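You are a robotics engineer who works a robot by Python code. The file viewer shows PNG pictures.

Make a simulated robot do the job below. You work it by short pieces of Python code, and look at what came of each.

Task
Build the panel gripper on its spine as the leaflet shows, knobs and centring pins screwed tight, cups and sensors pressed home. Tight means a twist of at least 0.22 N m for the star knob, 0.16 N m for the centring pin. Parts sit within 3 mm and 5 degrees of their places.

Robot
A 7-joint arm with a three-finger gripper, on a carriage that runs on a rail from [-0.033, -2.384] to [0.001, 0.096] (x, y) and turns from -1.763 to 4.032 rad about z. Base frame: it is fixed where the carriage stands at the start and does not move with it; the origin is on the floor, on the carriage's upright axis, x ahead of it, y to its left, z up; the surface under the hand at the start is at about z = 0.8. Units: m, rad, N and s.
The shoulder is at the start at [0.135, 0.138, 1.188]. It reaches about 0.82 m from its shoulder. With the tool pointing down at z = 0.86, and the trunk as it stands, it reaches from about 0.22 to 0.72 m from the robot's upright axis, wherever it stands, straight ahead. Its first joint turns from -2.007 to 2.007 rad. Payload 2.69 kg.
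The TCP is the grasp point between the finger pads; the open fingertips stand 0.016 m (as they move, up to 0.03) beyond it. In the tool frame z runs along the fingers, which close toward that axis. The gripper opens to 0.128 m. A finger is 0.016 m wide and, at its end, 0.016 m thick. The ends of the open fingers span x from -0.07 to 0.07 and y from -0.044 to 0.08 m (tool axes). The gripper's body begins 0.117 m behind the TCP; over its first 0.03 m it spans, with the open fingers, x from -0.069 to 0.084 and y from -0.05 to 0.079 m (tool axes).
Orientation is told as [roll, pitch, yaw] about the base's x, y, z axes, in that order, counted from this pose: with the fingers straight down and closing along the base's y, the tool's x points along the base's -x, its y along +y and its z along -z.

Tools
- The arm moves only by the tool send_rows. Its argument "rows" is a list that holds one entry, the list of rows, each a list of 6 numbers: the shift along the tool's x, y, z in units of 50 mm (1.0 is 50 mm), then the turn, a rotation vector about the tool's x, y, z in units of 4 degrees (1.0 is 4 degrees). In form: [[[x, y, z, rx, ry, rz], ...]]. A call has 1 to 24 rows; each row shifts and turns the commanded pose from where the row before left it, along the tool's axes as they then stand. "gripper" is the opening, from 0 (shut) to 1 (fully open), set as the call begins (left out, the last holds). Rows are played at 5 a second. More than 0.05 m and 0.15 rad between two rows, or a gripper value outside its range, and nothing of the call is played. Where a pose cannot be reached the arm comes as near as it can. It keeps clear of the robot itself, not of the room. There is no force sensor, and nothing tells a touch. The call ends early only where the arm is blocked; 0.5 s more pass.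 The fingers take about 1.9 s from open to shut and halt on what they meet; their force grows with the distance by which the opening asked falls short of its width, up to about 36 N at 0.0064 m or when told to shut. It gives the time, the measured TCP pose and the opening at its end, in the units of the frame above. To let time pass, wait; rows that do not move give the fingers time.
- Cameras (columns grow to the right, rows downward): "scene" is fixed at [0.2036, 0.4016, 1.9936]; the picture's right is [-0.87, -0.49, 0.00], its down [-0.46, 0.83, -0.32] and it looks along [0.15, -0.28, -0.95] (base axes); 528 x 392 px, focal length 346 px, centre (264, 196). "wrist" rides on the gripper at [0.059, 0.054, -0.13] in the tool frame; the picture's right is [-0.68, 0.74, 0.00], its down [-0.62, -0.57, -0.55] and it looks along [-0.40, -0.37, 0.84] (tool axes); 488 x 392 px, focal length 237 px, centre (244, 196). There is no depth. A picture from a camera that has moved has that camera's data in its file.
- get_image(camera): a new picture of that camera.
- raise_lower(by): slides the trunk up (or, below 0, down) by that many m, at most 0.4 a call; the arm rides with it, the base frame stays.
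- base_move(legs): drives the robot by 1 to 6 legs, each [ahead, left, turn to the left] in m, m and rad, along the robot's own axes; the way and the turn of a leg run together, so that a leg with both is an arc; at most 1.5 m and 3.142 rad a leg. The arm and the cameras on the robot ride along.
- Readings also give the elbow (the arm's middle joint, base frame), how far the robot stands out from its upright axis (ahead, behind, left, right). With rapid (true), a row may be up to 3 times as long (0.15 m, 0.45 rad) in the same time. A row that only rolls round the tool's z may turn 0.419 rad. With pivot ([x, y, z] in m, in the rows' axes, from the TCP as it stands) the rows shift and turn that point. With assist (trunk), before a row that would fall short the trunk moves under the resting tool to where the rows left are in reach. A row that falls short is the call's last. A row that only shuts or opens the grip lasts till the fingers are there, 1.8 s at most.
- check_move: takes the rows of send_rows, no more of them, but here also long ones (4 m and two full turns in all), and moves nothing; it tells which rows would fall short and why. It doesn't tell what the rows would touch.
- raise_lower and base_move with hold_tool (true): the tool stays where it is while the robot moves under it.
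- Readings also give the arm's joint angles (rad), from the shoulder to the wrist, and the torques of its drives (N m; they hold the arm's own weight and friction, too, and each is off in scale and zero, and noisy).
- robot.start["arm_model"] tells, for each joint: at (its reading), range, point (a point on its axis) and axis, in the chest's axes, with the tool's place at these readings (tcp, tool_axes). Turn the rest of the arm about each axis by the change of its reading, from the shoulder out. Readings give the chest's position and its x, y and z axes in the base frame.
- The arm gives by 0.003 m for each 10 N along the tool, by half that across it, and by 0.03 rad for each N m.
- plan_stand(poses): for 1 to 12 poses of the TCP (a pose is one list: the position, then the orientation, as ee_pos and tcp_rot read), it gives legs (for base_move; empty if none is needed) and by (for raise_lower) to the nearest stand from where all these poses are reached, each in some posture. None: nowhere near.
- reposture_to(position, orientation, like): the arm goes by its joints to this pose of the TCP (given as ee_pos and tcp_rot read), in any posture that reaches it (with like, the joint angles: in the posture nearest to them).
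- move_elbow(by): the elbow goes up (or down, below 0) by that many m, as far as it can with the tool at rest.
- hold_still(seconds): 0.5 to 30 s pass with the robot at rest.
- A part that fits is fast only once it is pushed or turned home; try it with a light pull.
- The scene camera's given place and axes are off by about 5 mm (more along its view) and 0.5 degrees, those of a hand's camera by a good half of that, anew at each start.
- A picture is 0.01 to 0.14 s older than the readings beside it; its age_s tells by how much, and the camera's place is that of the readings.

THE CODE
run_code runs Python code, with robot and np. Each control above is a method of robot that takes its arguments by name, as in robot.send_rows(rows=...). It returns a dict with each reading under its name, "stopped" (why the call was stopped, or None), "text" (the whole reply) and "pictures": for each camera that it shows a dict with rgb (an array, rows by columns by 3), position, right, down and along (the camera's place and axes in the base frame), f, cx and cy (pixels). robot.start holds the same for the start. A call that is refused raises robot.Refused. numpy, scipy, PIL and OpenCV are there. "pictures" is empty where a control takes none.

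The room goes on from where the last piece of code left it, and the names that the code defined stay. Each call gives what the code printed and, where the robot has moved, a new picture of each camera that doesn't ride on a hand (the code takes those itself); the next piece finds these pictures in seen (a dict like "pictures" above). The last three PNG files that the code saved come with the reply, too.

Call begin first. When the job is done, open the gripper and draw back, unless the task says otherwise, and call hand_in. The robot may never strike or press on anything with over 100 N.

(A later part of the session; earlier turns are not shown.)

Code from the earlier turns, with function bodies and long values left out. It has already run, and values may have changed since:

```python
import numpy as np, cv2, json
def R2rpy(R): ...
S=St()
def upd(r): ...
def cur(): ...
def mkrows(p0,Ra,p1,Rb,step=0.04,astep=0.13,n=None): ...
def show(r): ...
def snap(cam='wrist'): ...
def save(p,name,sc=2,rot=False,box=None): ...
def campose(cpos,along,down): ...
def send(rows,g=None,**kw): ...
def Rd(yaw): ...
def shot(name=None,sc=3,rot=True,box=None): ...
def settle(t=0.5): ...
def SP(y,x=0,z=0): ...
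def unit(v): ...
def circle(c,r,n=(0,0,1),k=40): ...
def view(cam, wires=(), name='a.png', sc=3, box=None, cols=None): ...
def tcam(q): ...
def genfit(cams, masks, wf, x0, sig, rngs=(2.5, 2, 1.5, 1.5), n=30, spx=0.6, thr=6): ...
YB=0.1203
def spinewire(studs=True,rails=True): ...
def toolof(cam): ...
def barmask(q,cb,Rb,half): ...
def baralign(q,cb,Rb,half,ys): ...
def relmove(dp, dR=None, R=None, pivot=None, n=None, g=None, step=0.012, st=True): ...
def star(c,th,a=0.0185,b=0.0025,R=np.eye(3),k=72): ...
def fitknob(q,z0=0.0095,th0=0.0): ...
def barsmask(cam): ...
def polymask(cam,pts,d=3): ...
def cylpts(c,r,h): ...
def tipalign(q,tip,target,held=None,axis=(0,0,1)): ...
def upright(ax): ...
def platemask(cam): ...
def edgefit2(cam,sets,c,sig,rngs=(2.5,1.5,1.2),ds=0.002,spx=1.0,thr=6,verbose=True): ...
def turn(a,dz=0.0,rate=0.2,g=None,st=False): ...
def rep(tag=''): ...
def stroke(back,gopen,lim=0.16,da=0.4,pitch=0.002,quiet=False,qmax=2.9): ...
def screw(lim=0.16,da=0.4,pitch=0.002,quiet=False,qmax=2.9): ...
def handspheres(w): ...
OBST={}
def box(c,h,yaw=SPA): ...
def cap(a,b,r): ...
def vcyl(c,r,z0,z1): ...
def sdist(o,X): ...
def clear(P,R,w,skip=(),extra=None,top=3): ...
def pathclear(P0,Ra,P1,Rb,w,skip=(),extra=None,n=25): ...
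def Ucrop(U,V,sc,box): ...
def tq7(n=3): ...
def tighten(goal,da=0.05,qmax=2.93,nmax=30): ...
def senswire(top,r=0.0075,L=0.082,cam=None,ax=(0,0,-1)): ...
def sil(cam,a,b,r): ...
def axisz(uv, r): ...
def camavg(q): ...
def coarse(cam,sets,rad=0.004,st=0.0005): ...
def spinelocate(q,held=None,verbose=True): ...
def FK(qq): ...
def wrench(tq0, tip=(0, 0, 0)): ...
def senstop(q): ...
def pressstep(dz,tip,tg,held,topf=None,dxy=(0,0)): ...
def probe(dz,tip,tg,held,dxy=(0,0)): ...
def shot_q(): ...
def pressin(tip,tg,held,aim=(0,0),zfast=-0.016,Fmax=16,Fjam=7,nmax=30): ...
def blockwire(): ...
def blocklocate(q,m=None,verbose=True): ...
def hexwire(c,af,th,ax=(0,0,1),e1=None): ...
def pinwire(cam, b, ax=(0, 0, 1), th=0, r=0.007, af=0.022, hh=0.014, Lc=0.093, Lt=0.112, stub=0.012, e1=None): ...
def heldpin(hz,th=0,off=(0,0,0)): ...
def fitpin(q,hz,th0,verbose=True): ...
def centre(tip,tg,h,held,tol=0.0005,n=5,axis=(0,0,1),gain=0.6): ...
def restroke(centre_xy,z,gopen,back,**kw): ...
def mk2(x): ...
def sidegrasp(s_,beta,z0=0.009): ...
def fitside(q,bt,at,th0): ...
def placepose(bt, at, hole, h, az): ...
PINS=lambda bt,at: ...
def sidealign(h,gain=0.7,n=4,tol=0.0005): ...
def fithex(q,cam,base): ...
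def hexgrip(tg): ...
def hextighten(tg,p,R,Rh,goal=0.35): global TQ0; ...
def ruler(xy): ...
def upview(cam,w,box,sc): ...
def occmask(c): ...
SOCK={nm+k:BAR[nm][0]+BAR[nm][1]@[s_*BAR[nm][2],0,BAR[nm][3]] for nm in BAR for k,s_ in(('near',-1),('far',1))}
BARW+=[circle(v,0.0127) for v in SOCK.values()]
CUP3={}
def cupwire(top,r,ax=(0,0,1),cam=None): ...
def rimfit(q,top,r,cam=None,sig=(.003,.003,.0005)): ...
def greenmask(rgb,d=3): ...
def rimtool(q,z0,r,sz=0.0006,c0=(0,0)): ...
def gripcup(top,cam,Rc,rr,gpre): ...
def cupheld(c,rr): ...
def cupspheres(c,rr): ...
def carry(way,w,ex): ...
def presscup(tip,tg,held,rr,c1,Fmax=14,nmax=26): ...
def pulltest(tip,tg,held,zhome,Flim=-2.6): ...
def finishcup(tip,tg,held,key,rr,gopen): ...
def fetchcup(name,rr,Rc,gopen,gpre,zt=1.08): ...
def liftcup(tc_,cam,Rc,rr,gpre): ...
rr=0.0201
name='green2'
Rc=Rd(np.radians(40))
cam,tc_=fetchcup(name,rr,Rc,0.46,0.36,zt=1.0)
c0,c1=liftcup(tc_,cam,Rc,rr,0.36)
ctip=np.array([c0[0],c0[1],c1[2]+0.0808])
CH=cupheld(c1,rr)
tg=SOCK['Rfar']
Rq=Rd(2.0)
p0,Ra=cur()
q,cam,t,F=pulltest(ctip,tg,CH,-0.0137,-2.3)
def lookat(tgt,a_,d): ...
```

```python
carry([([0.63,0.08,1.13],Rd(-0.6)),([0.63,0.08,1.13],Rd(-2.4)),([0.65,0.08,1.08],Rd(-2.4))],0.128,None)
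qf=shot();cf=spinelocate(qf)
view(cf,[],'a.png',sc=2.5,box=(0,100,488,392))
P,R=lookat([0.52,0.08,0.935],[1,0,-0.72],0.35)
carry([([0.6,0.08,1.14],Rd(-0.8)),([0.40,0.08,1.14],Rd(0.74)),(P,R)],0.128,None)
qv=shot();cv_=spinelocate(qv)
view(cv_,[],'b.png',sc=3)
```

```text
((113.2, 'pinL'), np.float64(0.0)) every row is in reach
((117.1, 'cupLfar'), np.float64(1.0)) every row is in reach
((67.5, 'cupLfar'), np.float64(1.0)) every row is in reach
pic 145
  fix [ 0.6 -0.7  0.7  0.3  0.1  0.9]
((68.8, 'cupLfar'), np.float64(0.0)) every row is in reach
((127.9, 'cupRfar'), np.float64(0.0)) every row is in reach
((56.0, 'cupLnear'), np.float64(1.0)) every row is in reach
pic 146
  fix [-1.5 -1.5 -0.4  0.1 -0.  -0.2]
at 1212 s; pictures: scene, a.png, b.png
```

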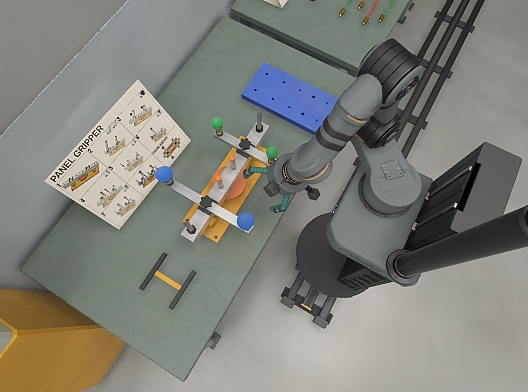

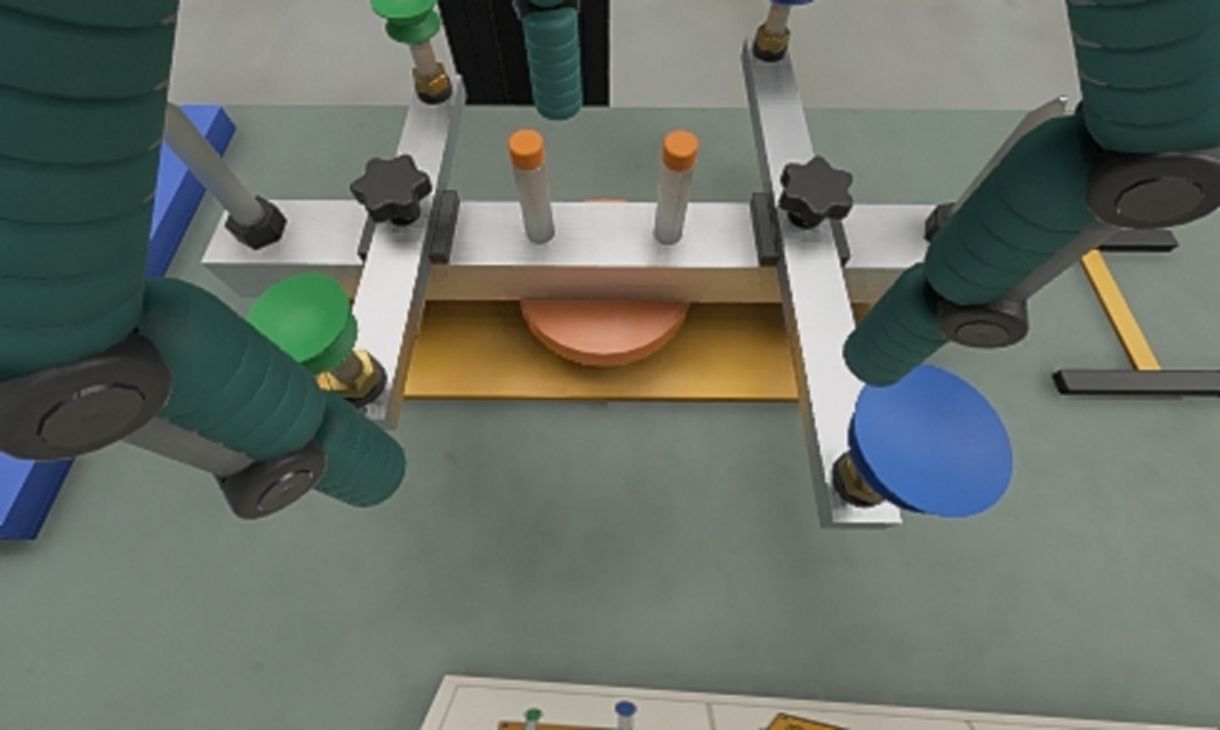

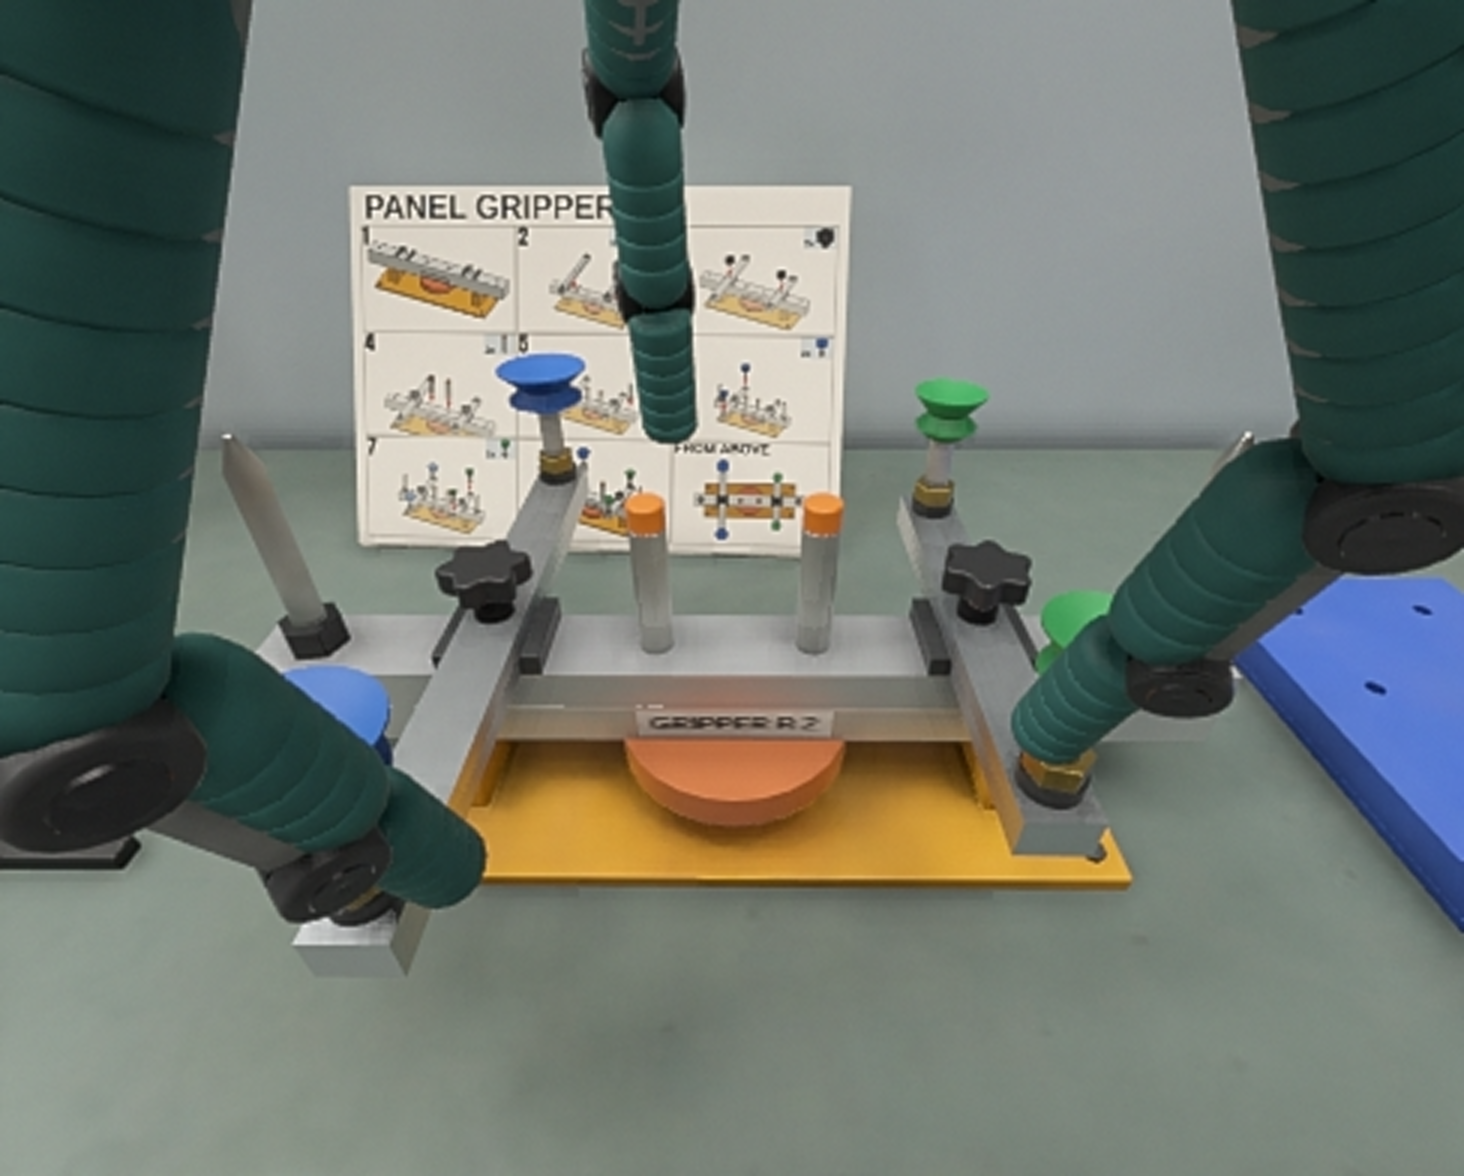

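```python
cc=[cf,cv_]
for n,c,r in[('sensL',SP(0.04,0,0.082),0.009),('sensR',SP(-0.04,0,0.082),0.009),('blue far',SOCK['Lfar']+[0,0,0.067],0.0271),('green far',SOCK['Rfar']+[0,0,0.067],0.0201)]:
    print(n,end=' ');x=genfit(cc,[greenmask(k['rgb']) for k in cc],lambda x,k:[circle(c+x[:3],r,k=60)],[0,0,0],[.002]*3,rngs=(2.5,1.5,1.2))
W=[circle(SOCK[k]+[0,0,0.067],r) for k,r in[('Lfar',.0271),('Lnear',.0271),('Rfar',.0201),('Rnear',.0201)]]+[circle(SP(s_*.04,0,.082),.009) for s_ in(-1,1)]+[circle(SP(s_*.215,0,.114),.002) for s_ in(-1,1)]+[circle(SP(s_*YB,0,.049),.022) for s_ in(-1,1)]
view(cv_,W,'a.png',sc=3,box=(50,100,440,340))
carry([([0.36,0.06,1.16],Rd(0.74)),([0.33,-0.22,1.2],Rd(0.3))],0.128,None)
send([[0]*6],g=1.0);settle();show(S.r)
sc_=snap('scene');save(sc_,'b.png',4,box=(90,40,370,350))
```

```text
sensL genfit n 115 med 0.14 
  x [-0.0005  0.0002  0.0006] 
  sd [0.17 0.16 0.13]
sensR genfit n 116 med 0.17 
  x [-0.0005  0.0004  0.0007] 
  sd [0.17 0.16 0.13]
blue far genfit n 104 med 0.13 
  x [-0.0002  0.0003  0.    ] 
  sd [0.12 0.14 0.18]
green far genfit n 92 med 0.12 
  x [-0.     -0.0003  0.0001] 
  sd [0.17 0.18 0.16]
((55.3, 'cupLnear'), np.float64(0.0)) every row is in reach
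((155.3, 'cupRnear'), np.float64(0.25)) every row is in reach
t 1217.6 pos [0.3267, -0.2204, 1.2007] rot [-0.004, 0.0, 0.295] w 0.1277 q [1.333, -1.23, -0.133, 1.923, -0.483, 1.613, -0.874] stop None
at 1218 s; pictures: scene, a.png, b.png
```

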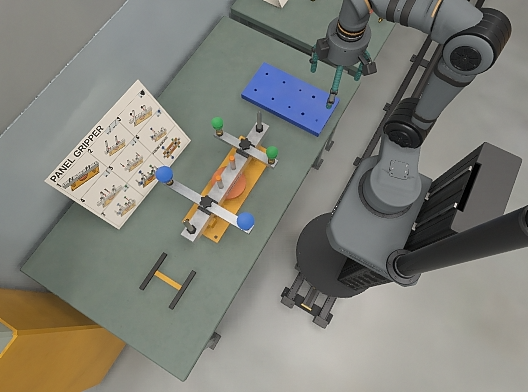

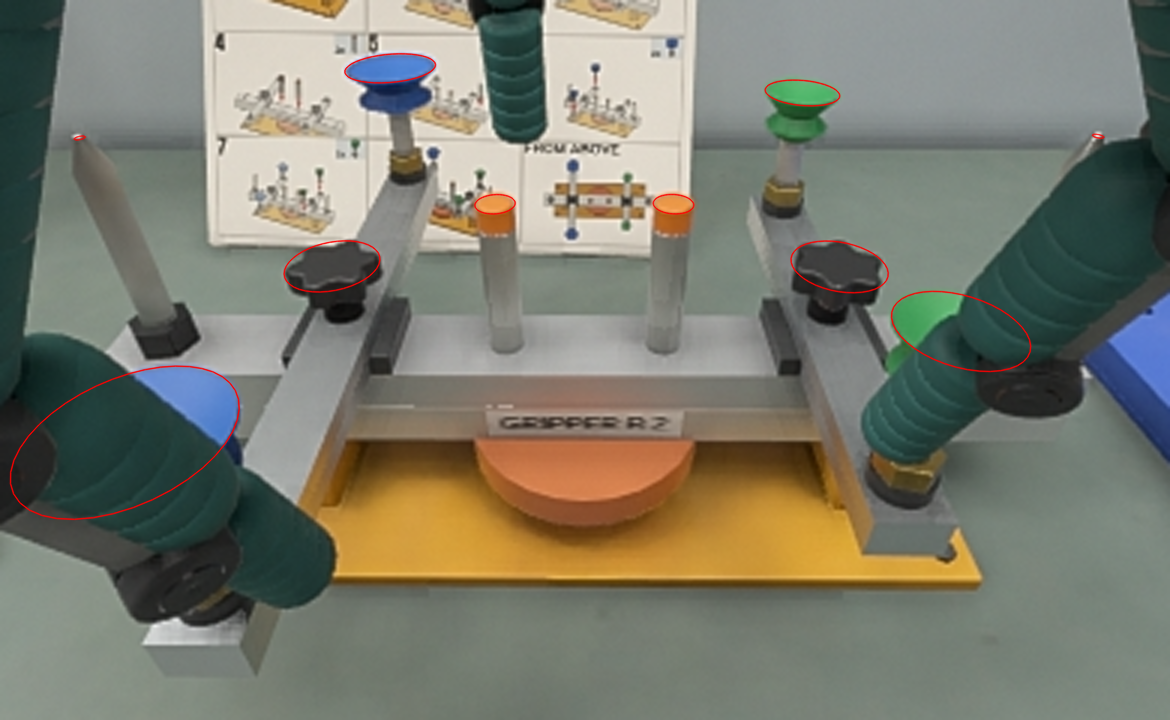

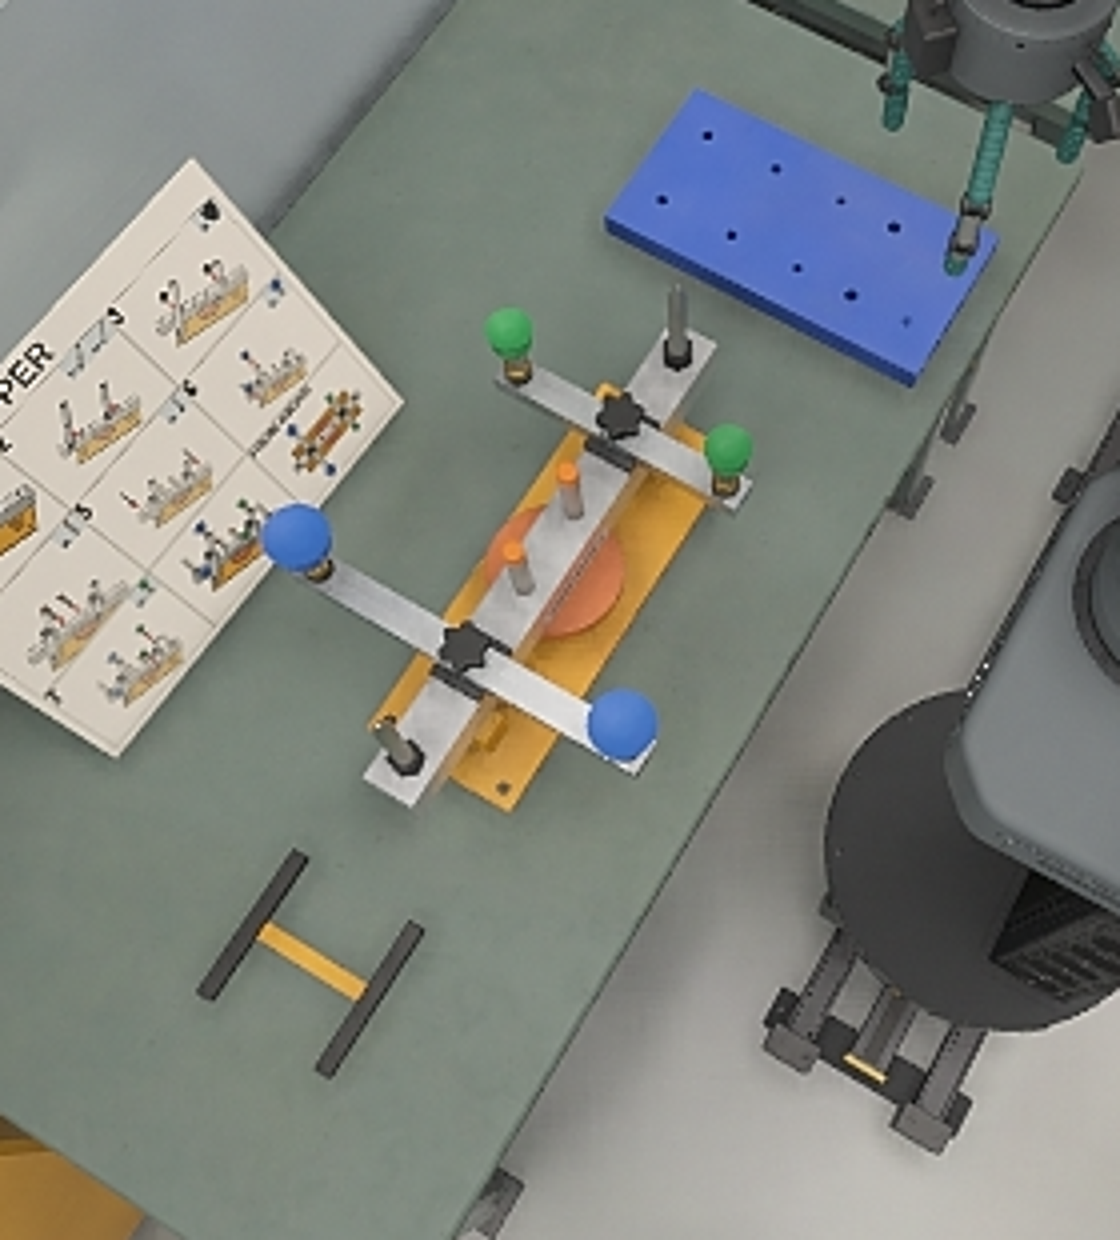

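Request:
hand_in()

```text
Handed in.
```

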